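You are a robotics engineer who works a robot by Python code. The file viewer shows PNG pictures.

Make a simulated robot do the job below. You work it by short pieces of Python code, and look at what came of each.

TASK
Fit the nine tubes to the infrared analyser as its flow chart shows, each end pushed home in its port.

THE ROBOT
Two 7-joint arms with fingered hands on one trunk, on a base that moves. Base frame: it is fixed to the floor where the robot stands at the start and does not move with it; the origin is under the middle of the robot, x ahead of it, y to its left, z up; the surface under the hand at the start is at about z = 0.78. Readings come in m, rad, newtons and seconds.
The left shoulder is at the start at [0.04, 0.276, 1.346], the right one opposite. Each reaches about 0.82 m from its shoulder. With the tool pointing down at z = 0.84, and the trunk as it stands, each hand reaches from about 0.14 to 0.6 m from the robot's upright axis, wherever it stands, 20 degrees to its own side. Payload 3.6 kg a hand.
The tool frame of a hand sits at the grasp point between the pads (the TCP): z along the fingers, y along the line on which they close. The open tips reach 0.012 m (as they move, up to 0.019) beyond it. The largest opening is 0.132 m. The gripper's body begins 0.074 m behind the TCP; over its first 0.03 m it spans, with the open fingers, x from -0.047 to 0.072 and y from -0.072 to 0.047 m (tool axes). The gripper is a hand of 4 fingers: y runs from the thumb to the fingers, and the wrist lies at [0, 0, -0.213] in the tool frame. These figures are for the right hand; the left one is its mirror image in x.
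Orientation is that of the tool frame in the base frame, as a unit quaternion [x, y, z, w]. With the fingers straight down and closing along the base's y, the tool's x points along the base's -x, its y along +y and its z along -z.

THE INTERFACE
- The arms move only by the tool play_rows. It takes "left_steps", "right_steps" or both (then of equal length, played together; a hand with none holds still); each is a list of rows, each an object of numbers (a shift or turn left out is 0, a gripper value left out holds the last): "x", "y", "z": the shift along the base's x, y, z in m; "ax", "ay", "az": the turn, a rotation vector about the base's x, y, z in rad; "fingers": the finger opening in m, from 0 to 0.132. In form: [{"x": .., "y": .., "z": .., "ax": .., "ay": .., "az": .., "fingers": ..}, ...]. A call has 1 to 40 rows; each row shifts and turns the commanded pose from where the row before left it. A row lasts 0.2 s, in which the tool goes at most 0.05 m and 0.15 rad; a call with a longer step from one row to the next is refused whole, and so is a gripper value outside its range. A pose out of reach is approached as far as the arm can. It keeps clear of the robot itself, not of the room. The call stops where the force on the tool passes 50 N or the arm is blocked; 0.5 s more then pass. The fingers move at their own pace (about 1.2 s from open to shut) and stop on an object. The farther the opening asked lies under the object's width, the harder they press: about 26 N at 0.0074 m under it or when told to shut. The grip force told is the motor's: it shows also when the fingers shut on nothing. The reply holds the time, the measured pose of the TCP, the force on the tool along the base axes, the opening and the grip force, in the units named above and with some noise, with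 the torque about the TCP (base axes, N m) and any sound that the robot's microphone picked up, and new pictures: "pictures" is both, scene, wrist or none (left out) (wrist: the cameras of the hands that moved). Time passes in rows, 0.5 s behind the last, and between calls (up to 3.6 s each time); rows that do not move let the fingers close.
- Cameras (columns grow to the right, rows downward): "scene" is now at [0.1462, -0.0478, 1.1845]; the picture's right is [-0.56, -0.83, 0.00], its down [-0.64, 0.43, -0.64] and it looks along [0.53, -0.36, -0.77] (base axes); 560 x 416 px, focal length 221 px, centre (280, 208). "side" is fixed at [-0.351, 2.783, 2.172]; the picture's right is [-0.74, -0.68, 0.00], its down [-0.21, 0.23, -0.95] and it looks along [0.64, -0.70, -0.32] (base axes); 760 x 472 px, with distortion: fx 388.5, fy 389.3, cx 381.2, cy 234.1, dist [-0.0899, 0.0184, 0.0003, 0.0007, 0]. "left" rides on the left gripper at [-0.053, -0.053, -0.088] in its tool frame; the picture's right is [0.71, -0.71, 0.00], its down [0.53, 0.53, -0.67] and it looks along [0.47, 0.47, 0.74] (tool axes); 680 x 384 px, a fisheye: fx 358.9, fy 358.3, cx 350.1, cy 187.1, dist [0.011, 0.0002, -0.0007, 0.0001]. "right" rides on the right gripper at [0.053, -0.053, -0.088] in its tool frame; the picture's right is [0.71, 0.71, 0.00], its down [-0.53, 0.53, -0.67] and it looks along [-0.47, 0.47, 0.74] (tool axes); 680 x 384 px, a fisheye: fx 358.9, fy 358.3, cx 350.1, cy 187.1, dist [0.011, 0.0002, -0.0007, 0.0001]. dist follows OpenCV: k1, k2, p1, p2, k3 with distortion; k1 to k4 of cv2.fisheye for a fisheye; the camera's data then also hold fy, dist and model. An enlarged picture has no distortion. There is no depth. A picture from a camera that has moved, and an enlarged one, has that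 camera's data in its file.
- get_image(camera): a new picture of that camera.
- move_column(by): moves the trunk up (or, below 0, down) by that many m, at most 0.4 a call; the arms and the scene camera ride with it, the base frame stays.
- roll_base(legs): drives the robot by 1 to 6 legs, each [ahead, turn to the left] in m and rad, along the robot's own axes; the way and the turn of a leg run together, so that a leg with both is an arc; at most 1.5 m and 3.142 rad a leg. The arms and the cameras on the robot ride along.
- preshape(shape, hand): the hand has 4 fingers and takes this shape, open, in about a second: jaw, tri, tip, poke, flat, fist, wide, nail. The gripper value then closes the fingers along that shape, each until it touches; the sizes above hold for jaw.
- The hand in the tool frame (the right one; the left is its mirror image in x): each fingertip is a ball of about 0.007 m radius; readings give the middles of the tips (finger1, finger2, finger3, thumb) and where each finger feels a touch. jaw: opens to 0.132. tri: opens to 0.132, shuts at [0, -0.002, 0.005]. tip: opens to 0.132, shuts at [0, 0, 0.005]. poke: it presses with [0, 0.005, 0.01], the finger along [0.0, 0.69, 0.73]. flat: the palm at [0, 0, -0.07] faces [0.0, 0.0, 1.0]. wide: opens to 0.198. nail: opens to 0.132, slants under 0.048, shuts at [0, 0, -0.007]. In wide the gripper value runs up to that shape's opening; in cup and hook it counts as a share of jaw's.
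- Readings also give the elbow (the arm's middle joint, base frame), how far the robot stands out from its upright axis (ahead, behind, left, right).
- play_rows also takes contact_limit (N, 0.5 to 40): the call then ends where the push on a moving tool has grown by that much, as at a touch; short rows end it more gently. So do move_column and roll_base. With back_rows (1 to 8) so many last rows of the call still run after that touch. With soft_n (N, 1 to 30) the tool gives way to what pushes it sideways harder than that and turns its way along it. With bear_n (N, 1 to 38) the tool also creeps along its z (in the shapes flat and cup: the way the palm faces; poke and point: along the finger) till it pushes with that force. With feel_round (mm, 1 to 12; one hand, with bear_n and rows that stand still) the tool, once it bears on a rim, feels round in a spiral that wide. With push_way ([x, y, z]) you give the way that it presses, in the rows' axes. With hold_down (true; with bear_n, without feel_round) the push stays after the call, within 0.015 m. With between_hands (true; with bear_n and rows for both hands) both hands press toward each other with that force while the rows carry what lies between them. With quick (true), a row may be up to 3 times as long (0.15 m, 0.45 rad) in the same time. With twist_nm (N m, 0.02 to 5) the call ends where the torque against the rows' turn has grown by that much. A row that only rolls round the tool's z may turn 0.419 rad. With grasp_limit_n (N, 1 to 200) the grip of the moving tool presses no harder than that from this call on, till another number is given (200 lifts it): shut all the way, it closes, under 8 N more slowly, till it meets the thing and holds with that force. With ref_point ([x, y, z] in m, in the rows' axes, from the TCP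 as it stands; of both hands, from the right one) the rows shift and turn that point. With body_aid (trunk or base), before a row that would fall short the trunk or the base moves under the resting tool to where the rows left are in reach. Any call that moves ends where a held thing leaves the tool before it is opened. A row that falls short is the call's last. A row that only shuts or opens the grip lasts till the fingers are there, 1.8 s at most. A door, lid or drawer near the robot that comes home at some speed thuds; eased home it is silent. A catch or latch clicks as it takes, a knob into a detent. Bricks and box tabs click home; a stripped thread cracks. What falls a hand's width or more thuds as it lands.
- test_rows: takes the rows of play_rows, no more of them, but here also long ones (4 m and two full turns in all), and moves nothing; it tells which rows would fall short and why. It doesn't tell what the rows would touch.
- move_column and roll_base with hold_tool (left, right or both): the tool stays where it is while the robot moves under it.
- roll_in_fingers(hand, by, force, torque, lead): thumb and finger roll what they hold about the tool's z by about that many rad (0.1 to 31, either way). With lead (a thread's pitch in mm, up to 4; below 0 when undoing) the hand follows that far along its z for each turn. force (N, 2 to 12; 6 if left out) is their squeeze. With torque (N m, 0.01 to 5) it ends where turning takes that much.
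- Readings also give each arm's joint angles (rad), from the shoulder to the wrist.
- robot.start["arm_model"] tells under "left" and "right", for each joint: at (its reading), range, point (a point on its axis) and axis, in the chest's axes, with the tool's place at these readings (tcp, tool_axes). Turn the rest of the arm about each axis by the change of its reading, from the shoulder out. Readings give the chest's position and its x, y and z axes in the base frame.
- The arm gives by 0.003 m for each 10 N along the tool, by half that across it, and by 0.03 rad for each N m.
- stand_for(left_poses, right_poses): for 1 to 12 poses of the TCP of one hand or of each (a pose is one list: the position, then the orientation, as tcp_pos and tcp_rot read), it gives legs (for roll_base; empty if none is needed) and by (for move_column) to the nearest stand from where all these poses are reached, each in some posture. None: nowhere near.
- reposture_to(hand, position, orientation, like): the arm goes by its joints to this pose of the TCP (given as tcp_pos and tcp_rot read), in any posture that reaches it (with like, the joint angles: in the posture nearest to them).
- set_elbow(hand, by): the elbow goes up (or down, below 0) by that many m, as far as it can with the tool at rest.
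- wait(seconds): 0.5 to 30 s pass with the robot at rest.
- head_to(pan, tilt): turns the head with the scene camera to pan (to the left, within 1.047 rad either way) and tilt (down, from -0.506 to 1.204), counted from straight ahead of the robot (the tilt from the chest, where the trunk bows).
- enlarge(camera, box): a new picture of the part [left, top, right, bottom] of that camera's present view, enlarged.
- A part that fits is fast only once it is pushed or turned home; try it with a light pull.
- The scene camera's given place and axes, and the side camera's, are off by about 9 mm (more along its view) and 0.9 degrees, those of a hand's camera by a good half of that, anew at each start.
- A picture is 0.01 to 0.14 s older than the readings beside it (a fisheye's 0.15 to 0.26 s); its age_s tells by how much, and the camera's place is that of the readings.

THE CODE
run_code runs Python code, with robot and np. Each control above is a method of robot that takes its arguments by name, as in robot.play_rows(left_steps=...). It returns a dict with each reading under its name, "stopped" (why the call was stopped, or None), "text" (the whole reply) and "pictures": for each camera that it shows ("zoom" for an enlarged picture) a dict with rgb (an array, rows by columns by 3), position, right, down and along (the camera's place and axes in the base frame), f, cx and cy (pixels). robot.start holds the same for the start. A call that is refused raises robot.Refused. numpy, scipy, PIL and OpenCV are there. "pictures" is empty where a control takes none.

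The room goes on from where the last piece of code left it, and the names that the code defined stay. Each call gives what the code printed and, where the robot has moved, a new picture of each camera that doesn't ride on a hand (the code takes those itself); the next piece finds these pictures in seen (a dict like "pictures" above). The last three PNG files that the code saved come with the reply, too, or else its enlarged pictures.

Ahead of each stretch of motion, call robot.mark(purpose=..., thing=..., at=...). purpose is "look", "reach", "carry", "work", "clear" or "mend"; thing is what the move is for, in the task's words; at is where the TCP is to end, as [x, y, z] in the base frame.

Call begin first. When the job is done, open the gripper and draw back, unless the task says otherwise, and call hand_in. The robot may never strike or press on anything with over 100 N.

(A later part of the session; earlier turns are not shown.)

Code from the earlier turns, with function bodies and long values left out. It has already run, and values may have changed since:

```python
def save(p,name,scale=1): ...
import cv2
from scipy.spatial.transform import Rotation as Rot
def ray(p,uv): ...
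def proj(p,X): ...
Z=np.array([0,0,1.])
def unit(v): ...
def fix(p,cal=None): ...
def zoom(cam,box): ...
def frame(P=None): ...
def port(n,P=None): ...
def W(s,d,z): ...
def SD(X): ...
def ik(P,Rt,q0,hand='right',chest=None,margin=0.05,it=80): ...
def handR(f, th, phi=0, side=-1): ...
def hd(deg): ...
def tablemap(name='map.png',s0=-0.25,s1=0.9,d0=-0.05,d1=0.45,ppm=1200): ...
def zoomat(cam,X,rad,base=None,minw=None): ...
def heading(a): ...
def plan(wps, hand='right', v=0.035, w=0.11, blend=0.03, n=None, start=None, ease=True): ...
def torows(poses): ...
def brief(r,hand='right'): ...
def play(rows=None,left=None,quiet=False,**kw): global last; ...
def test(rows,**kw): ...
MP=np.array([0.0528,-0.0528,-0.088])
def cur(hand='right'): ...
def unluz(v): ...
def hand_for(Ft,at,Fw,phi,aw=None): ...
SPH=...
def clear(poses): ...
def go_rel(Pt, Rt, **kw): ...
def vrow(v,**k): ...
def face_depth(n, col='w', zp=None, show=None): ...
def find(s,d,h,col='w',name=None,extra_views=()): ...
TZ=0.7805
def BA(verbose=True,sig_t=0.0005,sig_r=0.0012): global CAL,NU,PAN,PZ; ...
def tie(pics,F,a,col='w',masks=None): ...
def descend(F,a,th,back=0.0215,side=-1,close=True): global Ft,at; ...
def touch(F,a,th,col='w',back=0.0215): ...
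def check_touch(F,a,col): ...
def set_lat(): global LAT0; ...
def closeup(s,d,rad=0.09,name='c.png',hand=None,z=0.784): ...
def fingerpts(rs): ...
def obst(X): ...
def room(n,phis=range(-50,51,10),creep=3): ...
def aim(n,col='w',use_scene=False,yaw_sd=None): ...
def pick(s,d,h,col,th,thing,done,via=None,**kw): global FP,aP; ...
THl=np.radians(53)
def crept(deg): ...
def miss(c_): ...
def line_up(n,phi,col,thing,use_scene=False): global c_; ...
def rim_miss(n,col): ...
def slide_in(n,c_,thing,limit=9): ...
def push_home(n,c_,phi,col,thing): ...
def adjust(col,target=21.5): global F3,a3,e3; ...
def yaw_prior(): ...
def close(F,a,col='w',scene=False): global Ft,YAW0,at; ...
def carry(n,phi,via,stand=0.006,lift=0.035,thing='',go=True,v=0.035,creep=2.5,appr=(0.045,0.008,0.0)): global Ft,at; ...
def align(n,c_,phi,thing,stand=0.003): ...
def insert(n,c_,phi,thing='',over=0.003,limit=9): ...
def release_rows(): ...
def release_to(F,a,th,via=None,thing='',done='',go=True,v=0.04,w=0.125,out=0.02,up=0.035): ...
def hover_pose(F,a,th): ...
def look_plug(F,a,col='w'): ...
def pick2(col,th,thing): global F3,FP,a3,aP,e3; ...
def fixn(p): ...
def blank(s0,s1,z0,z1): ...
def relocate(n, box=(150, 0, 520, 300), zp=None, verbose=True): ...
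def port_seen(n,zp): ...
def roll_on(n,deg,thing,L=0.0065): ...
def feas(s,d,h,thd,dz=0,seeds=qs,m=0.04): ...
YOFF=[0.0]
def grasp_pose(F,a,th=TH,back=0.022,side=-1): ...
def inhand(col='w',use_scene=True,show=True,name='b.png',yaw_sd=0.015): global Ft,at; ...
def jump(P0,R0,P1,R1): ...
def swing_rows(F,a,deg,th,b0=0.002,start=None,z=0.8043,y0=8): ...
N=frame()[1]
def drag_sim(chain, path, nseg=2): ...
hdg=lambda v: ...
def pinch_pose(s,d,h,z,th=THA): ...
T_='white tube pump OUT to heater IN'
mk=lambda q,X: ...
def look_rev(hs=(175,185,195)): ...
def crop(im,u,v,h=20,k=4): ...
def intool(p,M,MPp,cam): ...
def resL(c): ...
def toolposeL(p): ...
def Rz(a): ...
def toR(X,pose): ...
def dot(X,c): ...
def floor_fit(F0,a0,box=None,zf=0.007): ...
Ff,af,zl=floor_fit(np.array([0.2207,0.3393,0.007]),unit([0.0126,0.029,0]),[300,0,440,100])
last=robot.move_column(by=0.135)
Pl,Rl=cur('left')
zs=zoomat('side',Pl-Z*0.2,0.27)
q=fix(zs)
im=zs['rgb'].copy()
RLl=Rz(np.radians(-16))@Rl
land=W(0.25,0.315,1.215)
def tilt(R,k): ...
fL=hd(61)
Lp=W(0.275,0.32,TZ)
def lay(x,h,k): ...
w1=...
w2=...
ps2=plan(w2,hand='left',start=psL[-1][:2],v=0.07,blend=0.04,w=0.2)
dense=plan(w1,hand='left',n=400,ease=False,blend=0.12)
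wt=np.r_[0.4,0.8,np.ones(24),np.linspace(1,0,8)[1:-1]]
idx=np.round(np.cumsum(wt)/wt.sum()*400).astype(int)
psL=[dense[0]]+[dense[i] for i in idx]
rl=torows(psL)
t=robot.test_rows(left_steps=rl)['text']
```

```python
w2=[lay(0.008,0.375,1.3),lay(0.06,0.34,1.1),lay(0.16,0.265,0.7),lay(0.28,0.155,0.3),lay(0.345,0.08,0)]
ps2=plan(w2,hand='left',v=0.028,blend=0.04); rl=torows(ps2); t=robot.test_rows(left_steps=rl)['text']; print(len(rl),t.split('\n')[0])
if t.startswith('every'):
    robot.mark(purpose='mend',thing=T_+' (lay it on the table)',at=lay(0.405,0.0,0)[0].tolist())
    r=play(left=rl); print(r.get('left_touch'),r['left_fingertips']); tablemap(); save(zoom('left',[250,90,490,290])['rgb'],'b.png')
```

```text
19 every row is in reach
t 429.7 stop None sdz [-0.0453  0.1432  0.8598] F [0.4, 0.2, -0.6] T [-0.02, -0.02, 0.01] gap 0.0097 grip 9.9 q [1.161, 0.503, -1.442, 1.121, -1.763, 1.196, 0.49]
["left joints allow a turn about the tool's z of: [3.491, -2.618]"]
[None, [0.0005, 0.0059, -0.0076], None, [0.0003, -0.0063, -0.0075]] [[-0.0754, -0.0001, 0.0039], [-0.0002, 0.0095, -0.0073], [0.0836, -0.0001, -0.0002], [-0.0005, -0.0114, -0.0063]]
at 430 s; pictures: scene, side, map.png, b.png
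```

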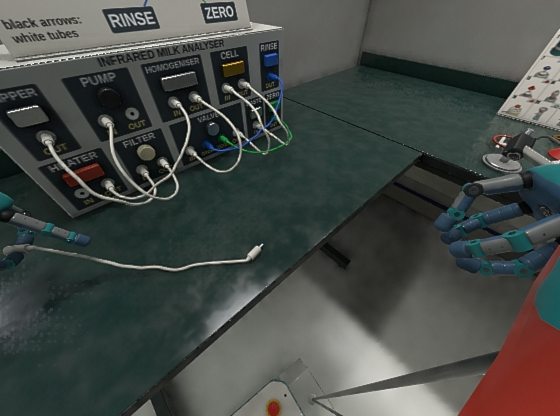

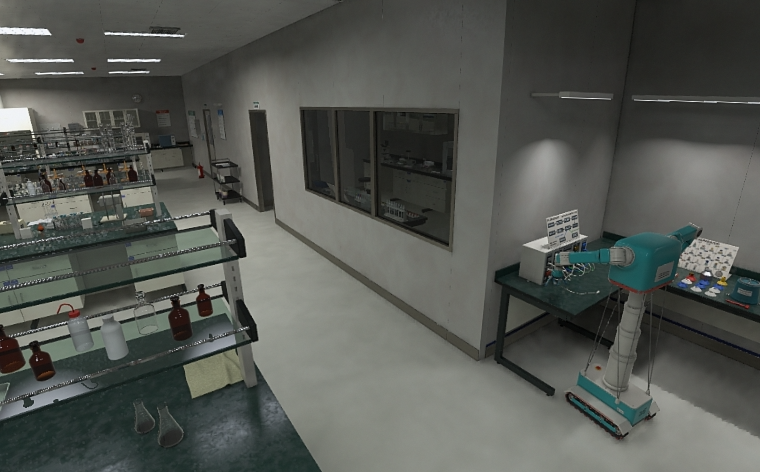

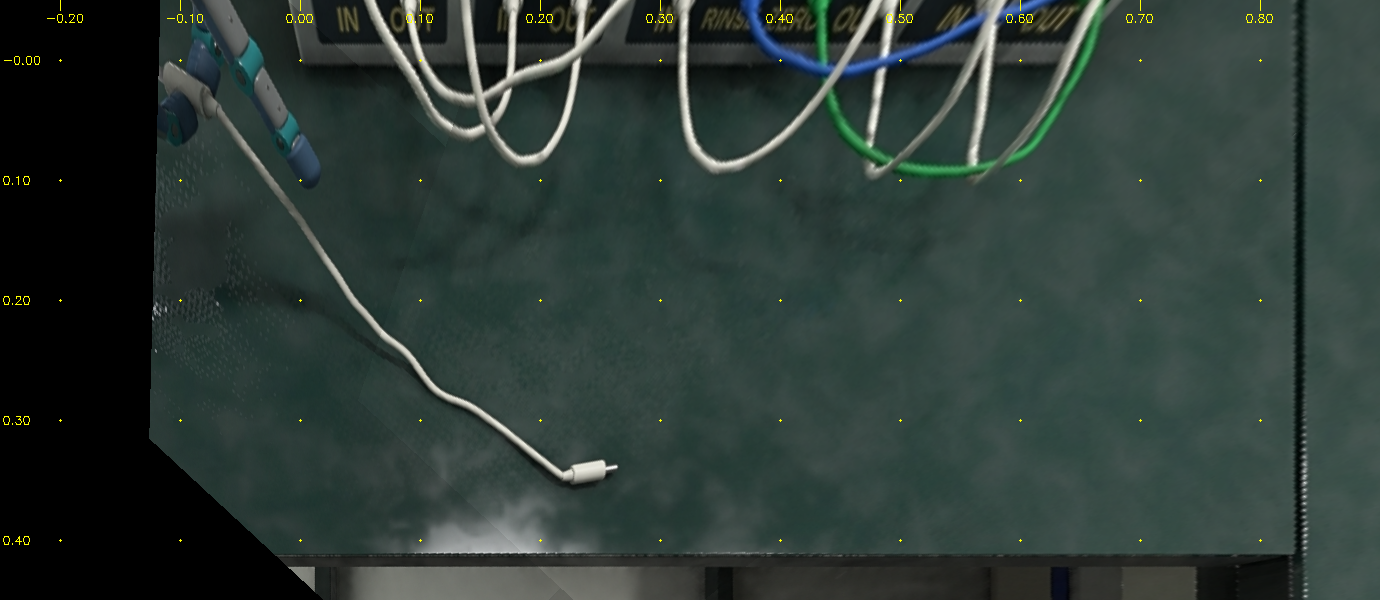

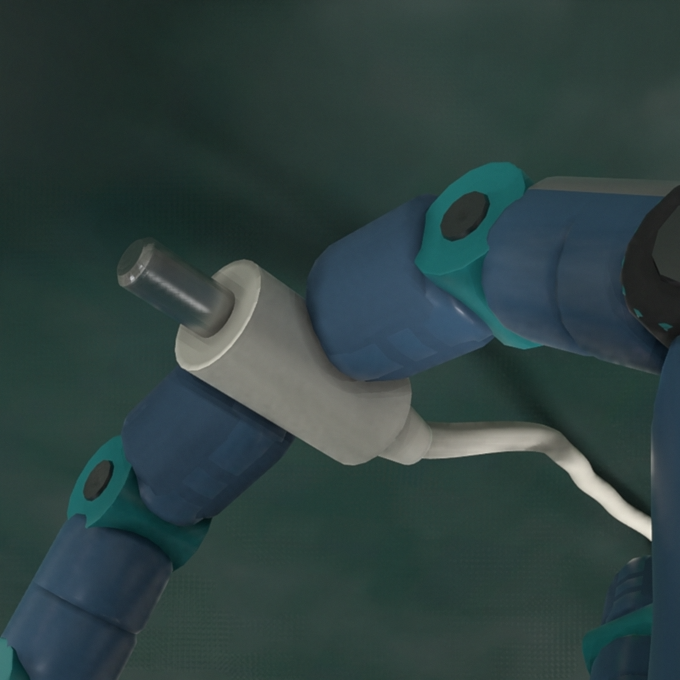

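```python
RLe=Rz(np.radians(6))@RLl; Pe=W(-0.104,0.122,TZ)
ps2=plan([(Pe-fL*0.03+Z*0.03,RLe,None),(Pe+Z*0.018,RLe,None)],hand='left',v=0.022,blend=0.02); rl=torows(ps2); rl[-1]['fingers']=0.0095
t=robot.test_rows(left_steps=rl+[vrow(-Z*0.02)])['text']; print(len(rl),t.split('\n')[0])
if t.startswith('every'):
    robot.mark(purpose='mend',thing=T_+' (lay it on the table)',at=Pe.tolist())
    r=play(left=rl); print(r.get('left_touch'),r['left_fingertips'])
    r=play(left=[vrow(-Z*0.005)]*4,contact_limit=2.5); print(r.get('left_touch'),r['left_fingertips'])
    tablemap(); save(zoom('left',[250,90,490,290])['rgb'],'b.png')
```

```text
6 every row is in reach
t 431.4 stop None sdz [-0.1028  0.1234  0.7992] F [-0.5, -0.8, -0.2] T [0.02, 0.0, -0.01] gap 0.0102 grip 0.1 q [1.058, 0.475, -1.433, 0.867, -1.74, 1.089, 0.349]
["left joints allow a turn about the tool's z of: [3.316, -2.618]"]
[None, [0.0002, 0.0056, -0.0064], None, [0.0002, -0.0085, -0.0069]] [[-0.0776, 0.0001, 0.0039], [0.0008, 0.0127, -0.0063], [0.0836, -0.0001, -0.0002], [-0.0004, -0.0114, -0.0076]]
t 432.7 stop stopped in row 4 (left hand): the force on the tool changed by as much as was asked; the commanded pose now lies on the row's line, as far along as the tool got sdz [-0.1014  0.1245  0.7901] F [1.2, 0.0, 1.6] T [-0.1, 0.1, 0.05] gap 0.0097 grip 0.1 q [1.047, 0.449, -1.433, 0.82, -1.737, 1.072, 0.325]
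["left joints allow a turn about the tool's z of: [3.316, -2.618]", "stopped in row 4 (left hand): the force on the tool changed by as much as was asked; the commanded pose now lies on the row's line, as far along as the tool got"]
[None, [0.0001, 0.0068, -0.0066], None, [0.0005, -0.0067, -0.0069]] [[-0.0776, 0.0001, 0.0039], [-0.0002, 0.0117, -0.006], [0.0831, 0.0, 0.0017], [0.0002, -0.0111, -0.0066]]
at 433 s; pictures: scene, side, map.png, b.png
```

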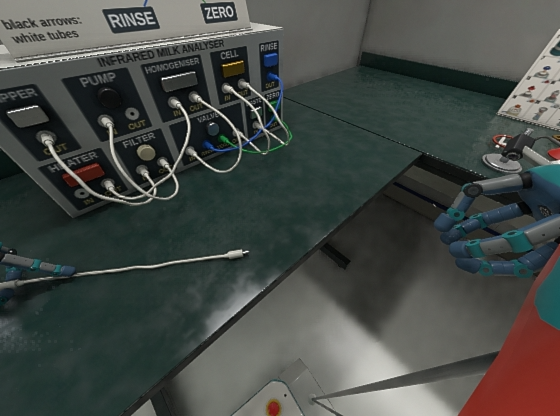

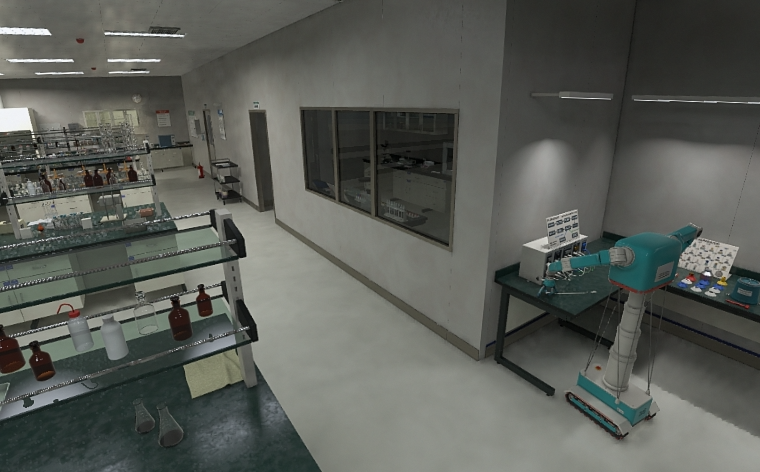

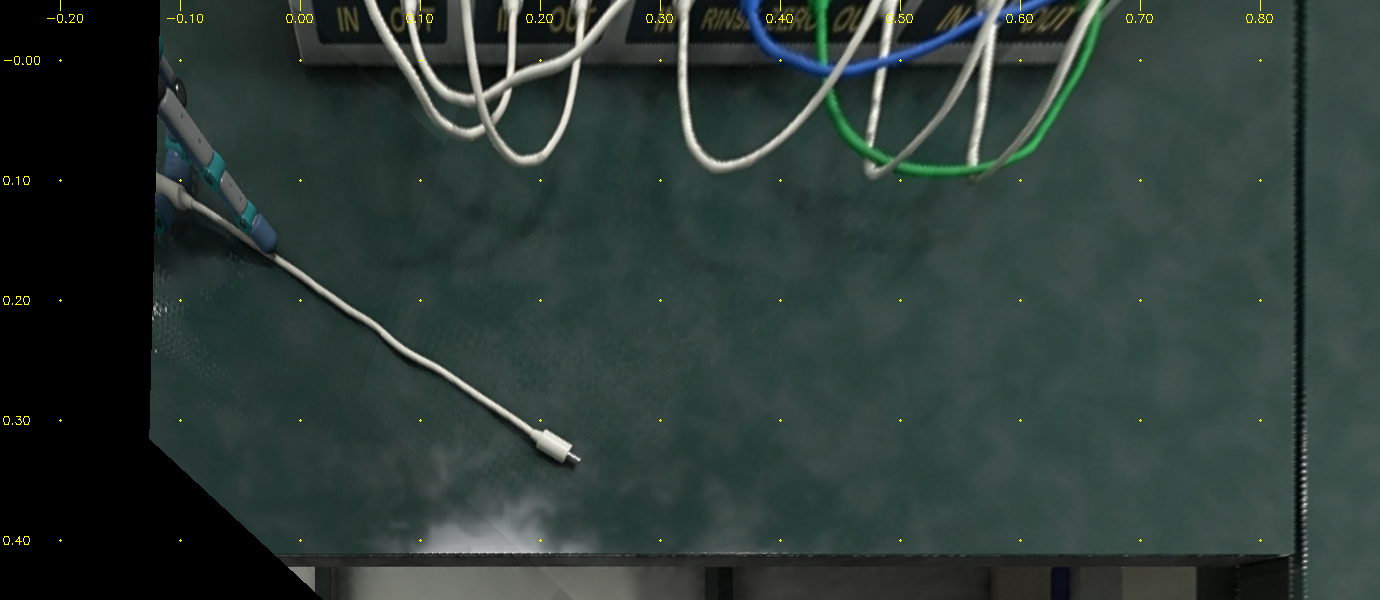

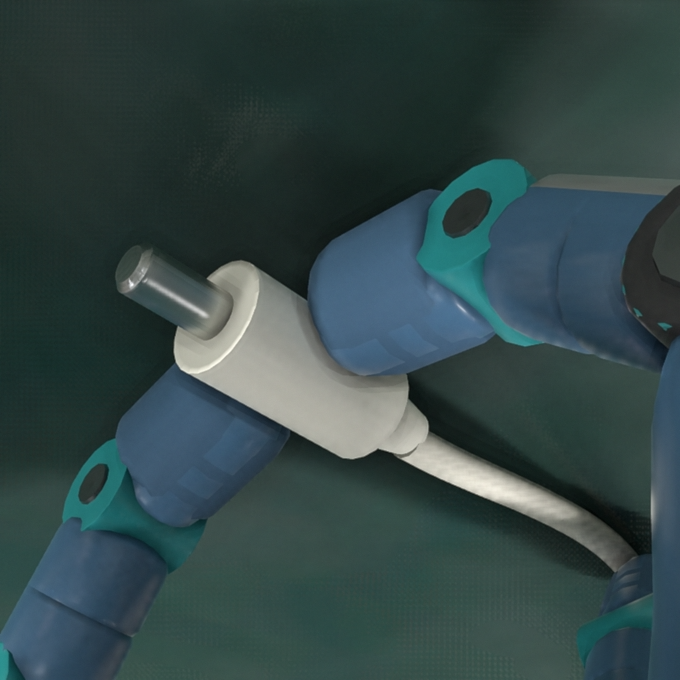

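```python
Pl,Rl=cur('left'); robot.mark(purpose='mend',thing=T_+' (lay it on the table)',at=(Pl-Z*0.008).tolist())
r=play(left=[dict(fingers=0.0165),dict(x=0.0),dict(x=0.0)],bear_n=2.5); print(r.get('left_touch'),r['left_fingertips'])
save(zoom('left',[250,90,490,290])['rgb'],'b.png')
```

```text
t 434.0 stop None sdz [-0.1031  0.1237  0.7897] F [0.0, -0.3, 1.5] T [-0.07, 0.01, 0.0] gap 0.0166 grip 0.0 q [1.045, 0.449, -1.433, 0.82, -1.738, 1.073, 0.326]
['right_mean force: [-0.06, -0.03, -0.08]', "left joints allow a turn about the tool's z of: [3.316, -2.618]"]
[[-0.0758, 0.0004, 0.0112], None, None, None] [[-0.0765, 0.0005, 0.0036], [0.0002, 0.0138, -0.008], [0.0844, -0.0001, -0.0001], [0.0, -0.0144, -0.0082]]
at 434 s; pictures: scene, side, b.png
```

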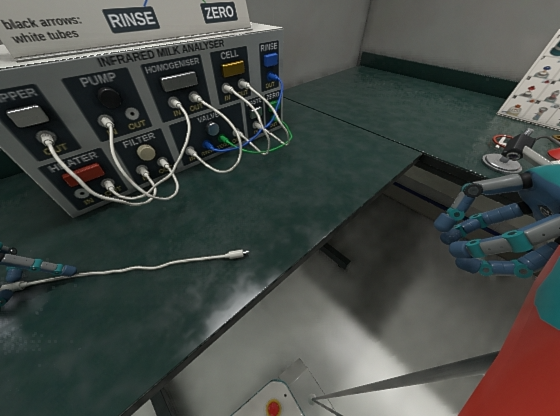

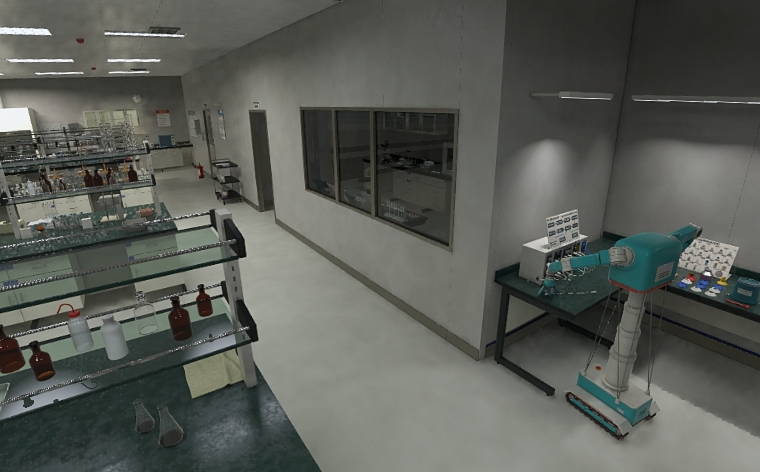

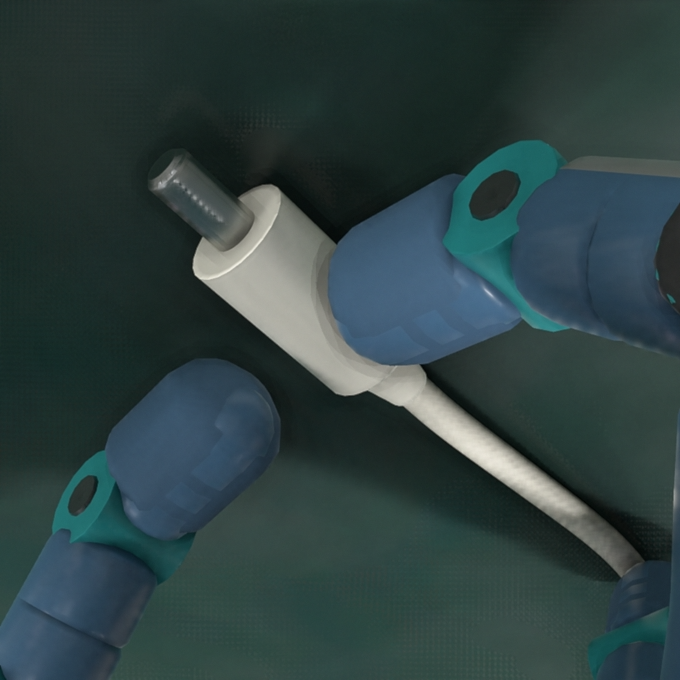

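```python
Pl,Rl=cur('left'); bp=last['robot x, y, heading']; park=Rz(bp[2])@np.array([0.36,0.30,1.12])+[bp[0],bp[1],0]
psL=plan([(Pl+Z*0.05,None,None),(park,None,0.05)],hand='left',v=0.04,blend=0.04); rl=[vrow(Z*0.006,fingers=0.022)]+torows(psL)
t=robot.test_rows(left_steps=rl)['text']; print(len(rl),t.split('\n')[0],park,SD(park))
if t.startswith('every'):
    robot.mark(purpose='clear',thing=T_,at=park.tolist())
    r=play(left=rl,grasp_limit_n=200)
    if not r['stopped']:
        robot.mark(purpose='mend',thing='back to the stand at the analyser',at=[0.145,-0.30,0.945])
        last=robot.roll_base(legs=[[0.09,0.35]]); print(last['text']); tablemap()
```

```text
12 every row is in reach [0.3512 0.1759 1.12  ] [-0.2008  0.2885  1.12  ]
t 437.2 stop None sdz [-0.1986  0.2851  1.1265] F [0.0, 0.4, -0.2] T [-0.03, 0.02, 0.03] gap 0.0496 grip 0.1 q [1.354, 1.408, -1.171, 2.21, -1.393, 1.522, 0.824]
["left joints allow a turn about the tool's z of: [3.84, -2.094]"]
time: 439.0
left_tcp_pos: [0.3612, 0.2899, 1.1256]
left_tcp_rot: [-0.602, 0.798, 0.0, 0.0]
left_ft_force: [-0.1, -0.4, -0.6]
left_torque: [-0.02, 0.0, -0.01]
left_finger_gap: 0.0496
left_gripper_force: 0.0
left_shape: nail
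left_fingertips: [[-0.096, -0.0005, -0.0088], [-0.0001, 0.031, -0.0061], [0.0961, -0.0002, -0.0087], [0.0, -0.0325, -0.0055]]
left_joint angles: [1.353, 1.408, -1.173, 2.21, -1.393, 1.522, 0.824]
left_elbow: [0.2045, 0.5302, 1.3497]
right_tcp_pos: [0.1444, -0.3061, 0.9447]
right_tcp_rot: [0.695, -0.581, -0.039, -0.421]
right_ft_force: [-0.3, 0.2, 0.1]
right_torque: [0.01, 0.03, -0.02]
right_finger_gap: 0.0298
right_gripper_force: 0.0
right_shape: jaw
right_fingertips: [[0.0214, -0.0009, 0.0044], [-0.0006, 0.0215, 0.0054], [-0.0212, -0.0003, 0.0043], [-0.0002, -0.0212, 0.0057]]
right_joint angles: [-0.469, 1.782, -0.899, 2.47, -1.723, -0.305, -0.058]
right_elbow: [0.0016, -0.5965, 1.3211]
trunk travel left (down, up): [-0.554, 0.121]
robot x, y, heading: [-0.0016, -0.0025, -0.01]
stands out: [0.454, 0.25, 0.608, 0.658]
chest position: [0.0013, -0.0048, 1.2771]
chest axes: [[1.0, -0.0048, -0.0049], [0.0048, 1.0, 0.0], [0.0049, 0.0, 1.0]]
head pan, tilt: [-0.62, 0.801]
at 439 s; pictures: scene, side, map.png
```

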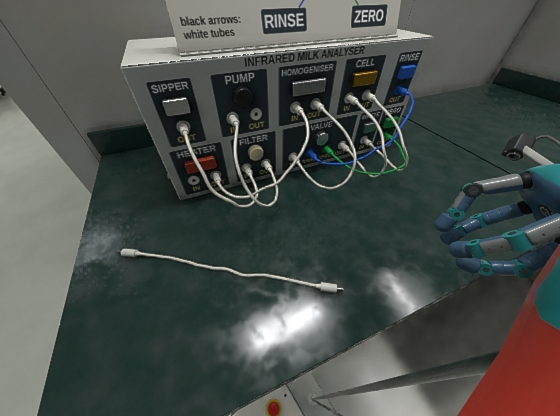

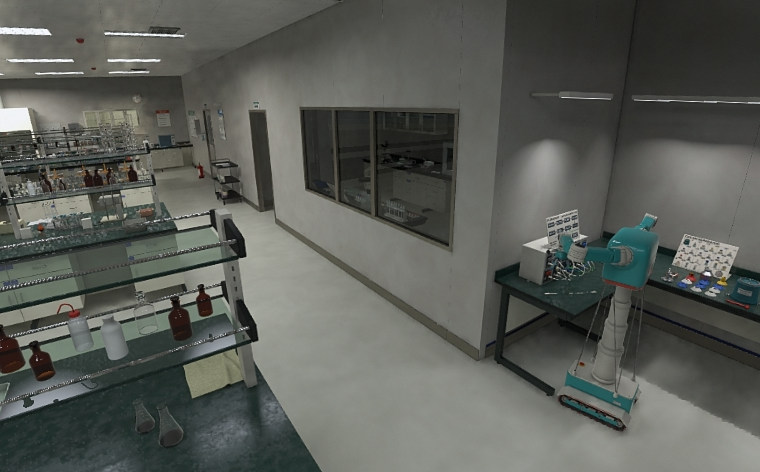

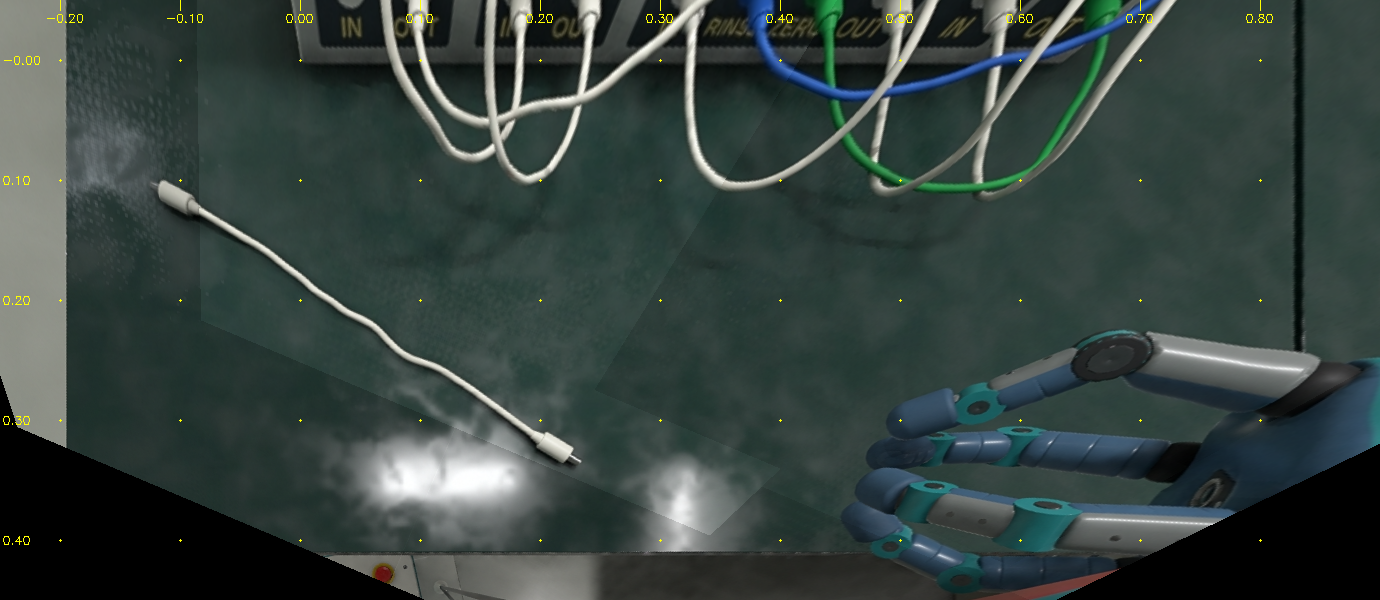

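```python
FP,aP=find(-0.114,0.11,58,'w',name='a.png'); F_2,a_2=find(0.223,0.329,-120,'w',name='b.png')
Ph,Rg=hover_pose(FP,aP,THl); Pg,_=grasp_pose(FP,aP,THl,0.0215); Pg[2]=TZ+0.02
wps=[(W(0.1,0.27,0.90),handR(hd(62),THl),None),(Ph+Z*0.03-Rg[:,2]*0.01,Rg,None),(Ph,Rg,None)]
ps=plan(wps,v=0.04,w=0.125,blend=0.06); rowsP=torows(ps); print(len(rowsP),clear(ps))
print(robot.test_rows(right_steps=rowsP+[vrow(Pg-Ph)])['text'])
Ft0,at0=unluz([0,0.0033,0.0228]),unit(unluz([0,np.cos(np.radians(48)),np.sin(np.radians(48))]))
for ph in(-30,-40,-50,-60):
    Pt,Rt=hand_for(Ft0,at0,port('heatI'),np.radians(ph))
    print(ph,test(rowsP+[jump(Ph,Rg,Ph+Z*0.04,Rg),jump(Ph+Z*0.04,Rg,Pt-N*0.05,Rt),vrow(N*0.05)]), 'cam',SD(Pt+Rt@MP).round(3))
Ft,at=Ft0,at0; room('heatI',range(-80,-19,10),creep=2); room('pumpO',list(range(-100,-59,10))+list(range(10,71,10)),creep=2)
```

```text
plug at [-0.1139  0.1088  0.7864] heading 61.7 [(73, 77)]
plug at [0.2233 0.3293 0.7864] heading -121.2 [(81, 90)]
14 ('panel', (0.07, 'cam', 14), 'table', (0.025, 'kn0', 14))
every row is in reach
right fingertips at the last pose, as now bent (base frame): [[0.502, 0.023, 0.785], [0.479, 0.043, 0.785], [0.491, 0.056, 0.809], [0.513, 0.037, 0.809]]
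-30 every row is in reach cam [0.074 0.085 0.931]
-40 every row is in reach cam [0.056 0.085 0.934]
-50 right hand would fall short: row 16, 17 (row 16: the arm would meet the robot's body; short by 0.005 m and 0.052 rad; the last pose is in reach with the trunk moved by -0.15 m; with body_aid the robot looks for a place from which the rows are in reach) cam [0.038 0.085 0.935]
-60 right hand would fall short: row 16, 17 (row 16: the arm would meet the robot's body; short by 0.017 m and 0.209 rad; the last pose is in reach with the trunk moved by -0.15 m; with body_aid the robot looks for a place from which the rows are in reach) cam [0.02  0.085 0.932]
heatI  -80   4.9 panel   f2 |   1.8 panel   f2 |   7.0 block   f3
heatI  -70   4.9 panel   f2 |   1.8 panel   f2 |   2.6 block   f3
heatI  -60   4.9 panel   f2 |  -1.3 block   f3 |  -1.5 block   f3
heatI  -50   2.5 block   f3 |  -6.2 block   f3 |  -3.4 block   f3
heatI  -40  -0.2 block   f3 |  -7.7 block   f3 |  -3.4 block   f3
heatI  -30  -1.0 block   f3 |  -7.7 block   f3 |  -3.4 block   f3
heatI  -20  -1.2 block   f3 |  -7.7 block   f3 |  -3.4 block   f3
pumpO -100  -3.5 pumpI   f3 |   1.8 panel   f2 |   2.8 knob    f3
pumpO  -90   2.8 pumpI   f4 |  -2.7 knob    f3 |  -2.8 knob    f3
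pumpO  -80  -2.0 pumpI   f2 |  -8.0 knob    f3 |  -5.6 knob    f3
pumpO  -70  -8.0 pumpI   f2 |  -8.0 knob    f3 |  -6.3 knob    f3
pumpO  -60  -8.0 pumpI   f2 |  -8.0 knob    f3 |  -8.0 pumpI   f2
pumpO   10  -5.9 knob    f2 |  -8.0 knob    f2 |  -6.3 knob    f2
pumpO   20  -1.7 knob    f2 |  -7.3 knob    f2 |  -5.0 knob    f2
pumpO   30   4.5 knob    f2 |   0.1 knob    f2 |  -0.7 knob    f2
pumpO   40   4.9 panel   f2 |   1.8 panel   f2 |   5.0 knob    f2
pumpO   50   4.9 panel   f2 |   1.8 panel   f2 |   8.6 panel   f2
pumpO   60   4.9 panel   f2 |   1.8 panel   f2 |   4.5 homI    f3
pumpO   70  -6.7 homI    f3 |  -7.2 homI    f3 |  -7.6 homI    f3
at 439 s; pictures: scene, side, a.png, b.png
```

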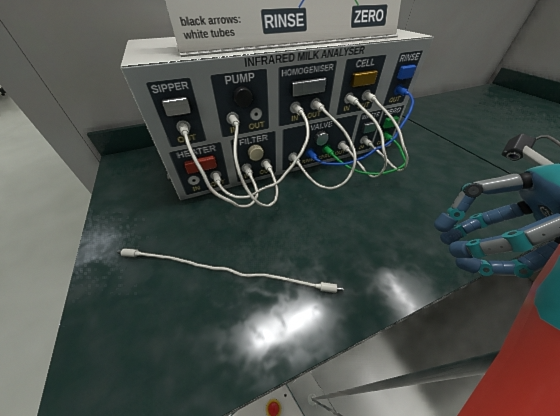

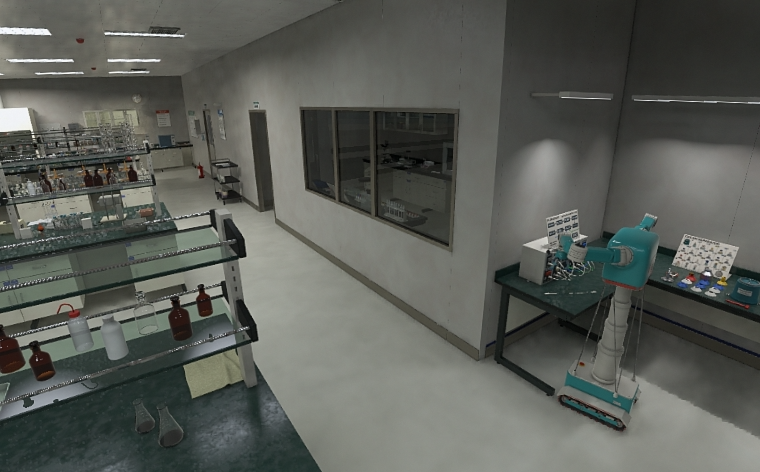

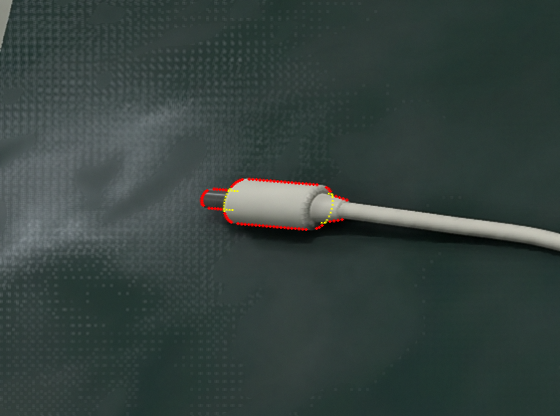

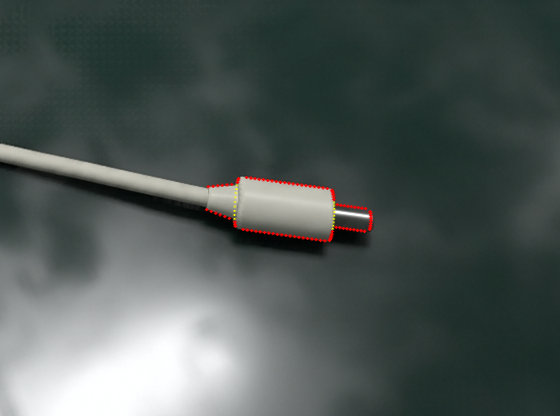

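```python
zA=zoomat('scene',W(0.15,0.08,0.89),0.14); zB=zoom('side',[546,246,586,286]); 
def gridim(p):
    im=p['rgb'].copy()
    for u in range(0,im.shape[1],50):
        cv2.putText(im,str(u),(u,10),cv2.FONT_HERSHEY_SIMPLEX,0.33,(255,255,0),1)
        for v in range(0,im.shape[0],50): cv2.circle(im,(u,v),1,(255,255,0),-1)
    for v in range(50,im.shape[0],50): cv2.putText(im,str(v),(0,v),cv2.FONT_HERSHEY_SIMPLEX,0.33,(255,255,0),1)
    return im
save(gridim(zA),'a.png'); save(gridim(zB),'b.png'); print(SPH)
```

```text
[('cam', [0.058, -0.058, -0.097], 0.022), ('palm', [0, 0, -0.112], 0.048), ('wrist', [0, 0, -0.16], 0.042), ('joint', [0, 0, -0.213], 0.055), ('goose', [0.05, -0.05, -0.14], 0.012), ('kn0', [np.float64(0.045), np.float64(0.0), np.float64(-0.036)], 0.01), ('kn1', [np.float64(0.0), np.float64(0.045), np.float64(-0.036)], 0.01), ('kn2', [np.float64(-0.045), np.float64(0.0), np.float64(-0.036)], 0.01), ('kn3', [np.float64(0.0), np.float64(-0.045), np.float64(-0.036)], 0.01)]
at 439 s; pictures: a.png, b.png
```

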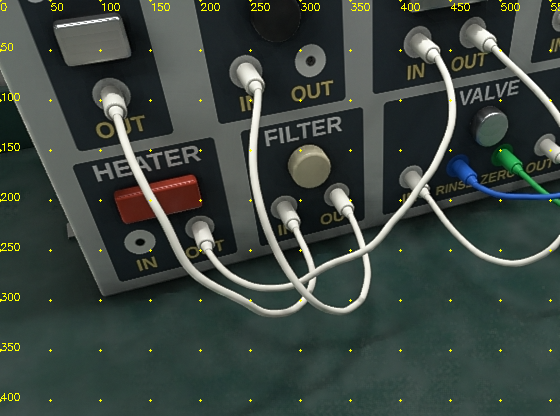

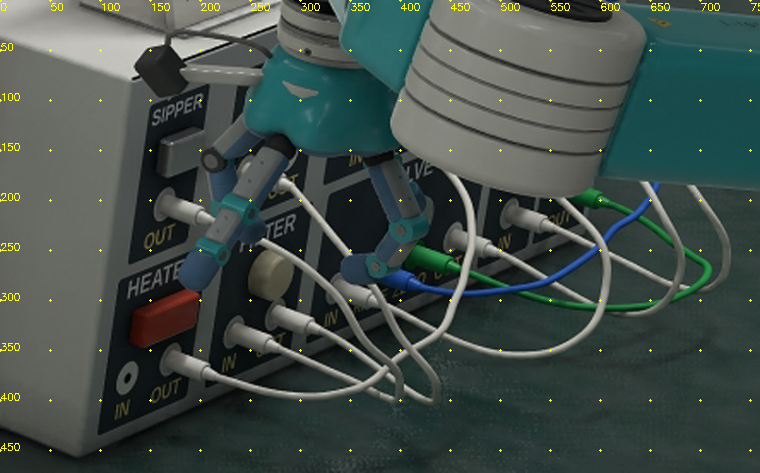

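```python
def tri_curve(A,B,anchor):
    qa,qb=fix(zA),fix(zB); ua,ub=np.array(A,float),np.array(B,float)
    ub=ub+(proj(qb,anchor[None])[0]-ub[0]); ua=ua+(proj(qa,anchor[None])[0]-ua[0])
    dn=lambda u:np.stack([np.interp(np.linspace(0,len(u)-1,200),np.arange(len(u)),u[:,k]) for k in range(2)],1)
    ra=ray(qa,dn(ua)[::10]); rb=ray(qb,dn(ub)); out=[anchor]
    for r_ in ra[1:]:
        r_=unit(r_); best=None
        for s_ in rb:
            s_=unit(s_); M=np.c_[r_,-s_]; t,_,_,_=np.linalg.lstsq(M,qb['position']-qa['position'],rcond=None); X=qa['position']+r_*t[0]; e=np.linalg.norm(X-qb['position']-s_*t[1])+0.15*np.linalg.norm(X-out[-1])
            if best is None or e<best[0]: best=(e,X)
        out.append(best[1])
    return np.array(out)
cF=tri_curve([(117,116),(135,160),(160,225),(185,268),(230,298),(275,314)],[(213,220),(262,242),(315,272),(352,315),(372,348),(398,385),(395,402)],port('sipO')-N*0.035)
print(np.array([SD(x) for x in cF]).round(3))
cB=tri_curve([(255,92),(254,140),(260,210),(285,268),(315,302),(345,311)],[(290,185),(330,235),(370,285),(400,335),(432,375),(433,402)],port('pumpI')-N*0.035)
print(np.array([SD(x) for x in cB]).round(3))
def hand_gap(Pt,Rt,curve):
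    o=[(np.linalg.norm(curve-(Pt+Rt@np.array(c_)),axis=1).min()-rad-0.003,nm) for nm,c_,rad in SPH]+[(np.linalg.norm(curve-(Pt+Rt@c_),axis=1).min()-rad-0.003,'f%d'%(i//18)) for i,(c_,rad) in enumerate(fingerpts([0.021]*4)[:72])]
    return [(round(a*1000),b) for a,b in sorted(o)[:3]]
for ph in(-30,-40,-45,-50,-60,-70):
    Pt,Rt=hand_for(Ft0,at0,port('heatI'),np.radians(ph)); print(ph,hand_gap(Pt,Rt,cF),hand_gap(Pt-N*0.02,Rt,cF),hand_gap(Pt-N*0.05,Rt,cF))
for ph in(30,40,50):
    Pt,Rt=hand_for(Ft0,at0,port('pumpO'),np.radians(ph)); print(ph,hand_gap(Pt,Rt,cB),SD(Pt+Rt@np.array(SPH[0][1])).round(3))
```

```text
[[0.06  0.035 0.957]
 [0.061 0.048 0.955]
 [0.062 0.06  0.953]
 [0.063 0.072 0.952]
 [0.063 0.082 0.949]
 [0.064 0.096 0.946]
 [0.065 0.109 0.942]
 [0.066 0.117 0.936]
 [0.067 0.126 0.929]
 [0.068 0.13  0.924]
 [0.07  0.135 0.919]
 [0.071 0.139 0.913]
 [0.073 0.143 0.907]
 [0.078 0.144 0.9  ]
 [0.084 0.146 0.894]
 [0.089 0.148 0.887]
 [0.095 0.15  0.88 ]
 [0.101 0.15  0.874]
 [0.108 0.15  0.867]
 [0.115 0.147 0.858]]
[[0.155 0.035 0.957]
 [0.152 0.044 0.952]
 [0.149 0.053 0.948]
 [0.145 0.062 0.944]
 [0.142 0.07  0.94 ]
 [0.139 0.081 0.934]
 [0.137 0.093 0.928]
 [0.134 0.104 0.922]
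 [0.131 0.114 0.916]
 [0.132 0.12  0.908]
 [0.134 0.127 0.9  ]
 [0.135 0.133 0.891]
 [0.137 0.14  0.884]
 [0.14  0.143 0.878]
 [0.144 0.147 0.872]
 [0.148 0.151 0.866]
 [0.152 0.153 0.859]
 [0.157 0.151 0.853]
 [0.164 0.149 0.846]
 [0.17  0.146 0.839]]
-30 [(-10, 'cam'), (10, 'goose'), (21, 'palm')] [(-12, 'cam'), (18, 'palm'), (22, 'goose')] [(-4, 'cam'), (21, 'palm'), (24, 'f0')]
-40 [(-17, 'cam'), (26, 'goose'), (36, 'palm')] [(-17, 'cam'), (33, 'palm'), (34, 'goose')] [(-2, 'cam'), (30, 'f0'), (31, 'f0')]
-45 [(-8, 'cam'), (35, 'goose'), (43, 'palm')] [(-8, 'cam'), (40, 'palm'), (42, 'goose')] [(4, 'cam'), (33, 'f0'), (33, 'f0')]
-50 [(2, 'cam'), (44, 'goose'), (50, 'palm')] [(2, 'cam'), (47, 'palm'), (48, 'f0')] [(11, 'cam'), (36, 'f0'), (36, 'f0')]
-60 [(21, 'cam'), (63, 'palm'), (63, 'goose')] [(21, 'cam'), (55, 'f0'), (55, 'f0')] [(27, 'cam'), (40, 'kn0'), (40, 'f0')]
-70 [(40, 'cam'), (72, 'f0'), (72, 'f0')] [(40, 'cam'), (61, 'f0'), (61, 'f0')] [(43, 'kn0'), (43, 'f0'), (44, 'cam')]
30 [(24, 'f1'), (24, 'f1'), (24, 'f1')] [0.315 0.091 0.983]
40 [(27, 'f1'), (27, 'f1'), (27, 'f1')] [0.318 0.091 0.963]
50 [(30, 'f1'), (30, 'f1'), (30, 'f1')] [0.317 0.091 0.944]
at 439 s; pictures: none, as the robot has not moved
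```

```python
def pl7(P,R): return list(map(float,P))+list(map(float,Rot.from_matrix(R).as_quat()))
pH=hand_for(Ft0,at0,port('heatI')+N*0.003,np.radians(-60)); pH2=hand_for(Ft0,at0,port('heatI')-N*0.03-frame()[2]*0.02,np.radians(-60))
pP=hand_for(Ft0,at0,port('pumpO'),np.radians(35)); g1=grasp_pose(FP,aP,THl,0.0215); g2=grasp_pose(F_2,a_2,THl,0.0215)
for nm,ps_ in[('heatI',[pH]),('heatI+rel',[pH,pH2]),('all',[g1,pH,pH2,g2,pP]),('second',[g2,pP])]:
    r=robot.stand_for(right_poses=[pl7(*p) for p in ps_]); print(nm,r['text'])
for ch in(1.277,1.22,1.17,1.13):
    for p,q0 in[(g1,[1.3,0.2,-2.2,1.4,-0.3,-0.7,-0.1]),(pH,[1.3,0,-1.9,1,0.6,-1.7,-1]),(g2,[1.15,0.5,-2,1.5,1.7,-1.5,1.3])]:
        q_,e_=ik(p[0],p[1],q0,chest=np.array([0.001,-0.005,ch]),it=200); print(ch,q_.round(2),round(e_,4))
```

```text
heatI legs: [[0.0, -1.571], [-0.075, 0.0], [0.0, 1.571]]
by: -0.3
heatI+rel legs: [[0.0, -1.571], [-0.075, 0.0], [0.0, 1.571]]
by: -0.3
all legs: [[0.0, -1.571], [-0.075, 0.0], [0.0, 1.571]]
by: -0.3
second legs: []
by: -0.1
1.277 [ 1.21  0.17 -2.14  1.13 -0.5  -0.44 -0.  ] 0.0001
1.277 [ 1.07 -0.27 -1.95  0.34  0.52 -1.46 -1.26] 0.0405
1.277 [ 1.11  0.25 -1.98  1.28  1.75 -1.6   1.27] 0.0001
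1.22 [ 1.38  0.24 -2.16  1.37 -0.33 -0.51 -0.07] 0.0
1.22 [ 1.13 -0.35 -1.94  0.19  0.58 -1.46 -1.36] 0.006
1.22 [ 1.22  0.35 -1.94  1.5   1.8  -1.63  1.37] 0.0
1.17 [ 1.52  0.31 -2.16  1.53 -0.23 -0.54 -0.1 ] 0.0
1.17 [ 1.32 -0.13 -1.9   0.68  0.67 -1.68 -1.26] 0.0002
1.17 [ 1.31  0.43 -1.89  1.66  1.87 -1.66  1.43] 0.0
1.13 [ 1.62  0.35 -2.15  1.63 -0.15 -0.55 -0.12] 0.0001
1.13 [ 1.42 -0.04 -1.86  0.88  0.71 -1.78 -1.25] 0.0002
1.13 [ 1.38  0.48 -1.86  1.77  1.93 -1.69  1.48] 0.0001
at 439 s; pictures: scene, side
```

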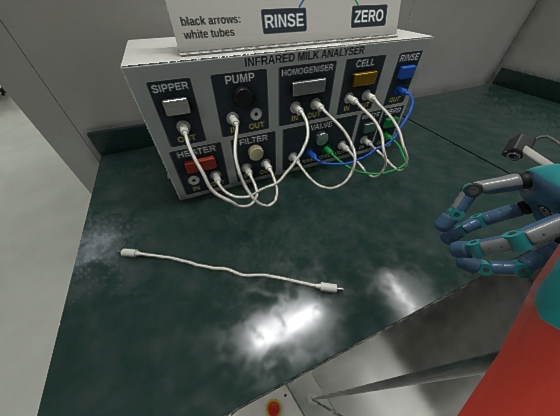

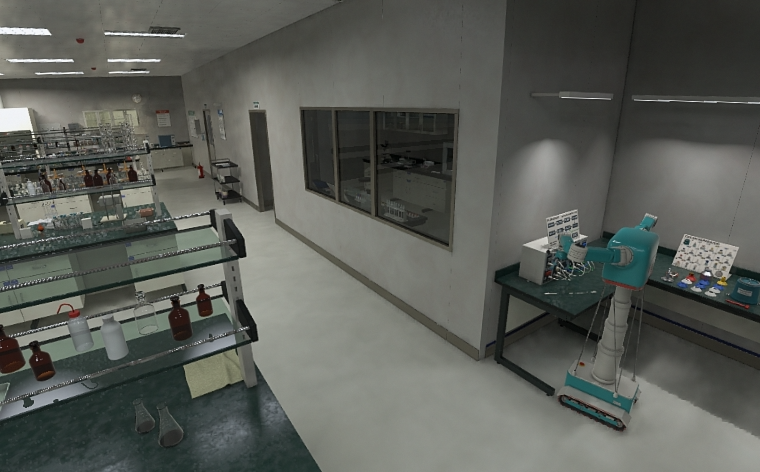

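```python
dzc=0.145
wps=[(W(0.12,0.28,0.965),handR(hd(62),THl),None),(Ph+Z*(dzc+0.003),Rg,None)]
ps=plan(wps,v=0.04,w=0.125,blend=0.1); rowsP=torows(ps); t=test(rowsP); print(len(rowsP),clear(ps),t,hand_gap(Ph,Rg,cF),hand_gap(Ph+Z*0.06,Rg,cF))
if t.startswith('every'):
    robot.mark(purpose='reach',thing=T_,at=Ph.tolist())
    r=play(rowsP,grasp_limit_n=200)
    if not r['stopped']:
        last=robot.move_column(by=-dzc); brief(last); print(last['chest position'],last['chest axes'],last['left_tcp_pos'])
        F2,a2=look_plug(FP,aP,'w')
        P,R=cur()
        for ph in(-50,-55,-60):
            Pt,Rt=hand_for(Ft0,at0,port('heatI')+N*0.003,np.radians(ph))
            print(ph,test([jump(P,R,P+Z*0.04,R),jump(P+Z*0.04,R,Pt-N*0.05,Rt),vrow(N*0.05)]))
```

```text
14 ('panel', (0.07, 'cam', 14), 'table', (0.153, 'kn0', 0)) right hand would fall short: row 3, 4, 5 (row 3: joint 4 at its end (1 is at the shoulder); short by 0.036 m and 0.017 rad; another posture of the arm reaches the last pose; with body_aid the robot looks for a place from which the rows are in reach) [(13, 'goose'), (16, 'wrist'), (19, 'joint')] [(11, 'goose'), (13, 'cam'), (31, 'palm')]
at 439 s; pictures: scene, side
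```

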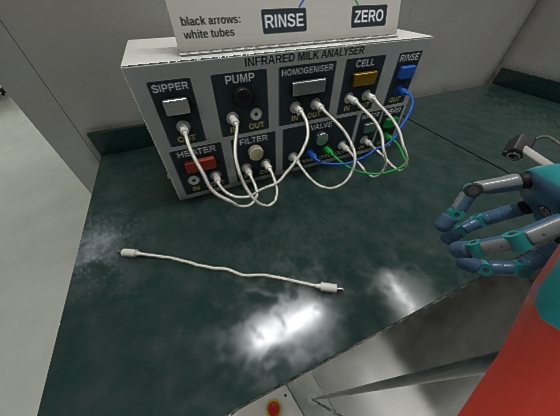

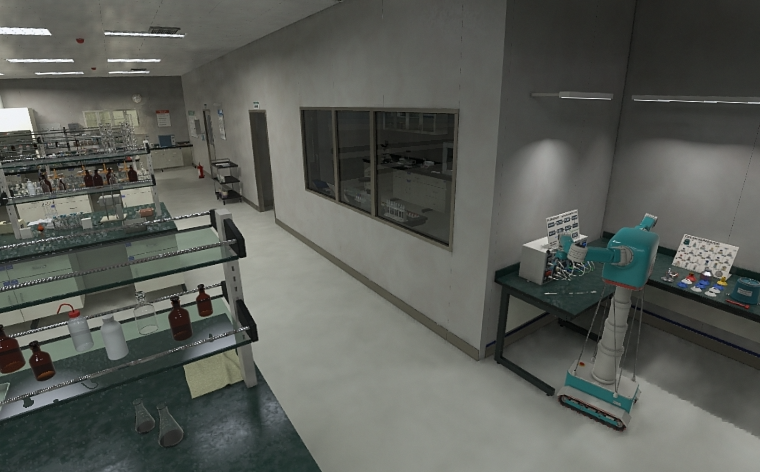

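```python
YOFF[0]=-4; Ph,Rg=hover_pose(FP,aP,THl)
wps=[(W(0.25,0.29,0.92),None,None),(W(0.07,0.225,0.945),handR(hd(60),THl),None),(Ph+Z*(dzc+0.003),Rg,None)]
ps=plan(wps,v=0.04,w=0.125,blend=0.1); rowsP=torows(ps); t=test(rowsP); print(len(rowsP),clear(ps),t,hand_gap(Ph,Rg,cF),min(hand_gap(p[0],p[1],np.r_[cF,cB])[0] for p in ps))
if t.startswith('every'):
    robot.mark(purpose='reach',thing=T_,at=Ph.tolist())
    r=play(rowsP,grasp_limit_n=200)
    if not r['stopped']:
        last=robot.move_column(by=-dzc); brief(last); print(last['chest position'],last['chest axes'],last['left_tcp_pos'])
        F2,a2=look_plug(FP,aP,'w')
        P,R=cur()
        for ph in(-50,-55,-60):
            Pt,Rt=hand_for(Ft0,at0,port('heatI')+N*0.003,np.radians(ph))
            print(ph,test([jump(P,R,P+Z*0.04,R),jump(P+Z*0.04,R,Pt-N*0.05,Rt),vrow(N*0.05)]))
```

```text
14 ('panel', (0.077, 'cam', 14), 'table', (0.134, 'kn0', 4)) every row is in reach [(9, 'goose'), (24, 'wrist'), (28, 'joint')] (41, 'kn0')
t 442.3 stop None sdz [-0.0785  0.129   0.967 ] F [0.8, 0.2, 0.7] T [-0.01, -0.03, -0.01] gap 0.0298 grip 0.0 q [1.107, 0.555, -1.47, 1.805, 0.295, -0.764, -1.19]
["right joints allow a turn about the tool's z of: [3.142, -3.142]"]
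t 444.6 stop None sdz [-0.0786  0.1283  0.8226] F [0.4, -0.8, 0.1] T [0.0, -0.01, 0.02] gap 0.0298 grip 0.0 q [1.141, 0.569, -1.48, 1.824, 0.276, -0.773, -1.162]
[0.0064, -0.0049, 1.1322] [[0.9994, -0.0051, -0.0349], [0.0051, 1.0, 0.0], [0.0349, -0.0002, 0.9994]] [0.361, 0.2906, 0.9803]
hand cam: diff [0.4574 2.2051 1.6632] heading 60.3 (was 61.7) [(44, 49)]
-50 every row is in reach
-55 every row is in reach
-60 every row is in reach
at 445 s; pictures: scene, side, b.png
```

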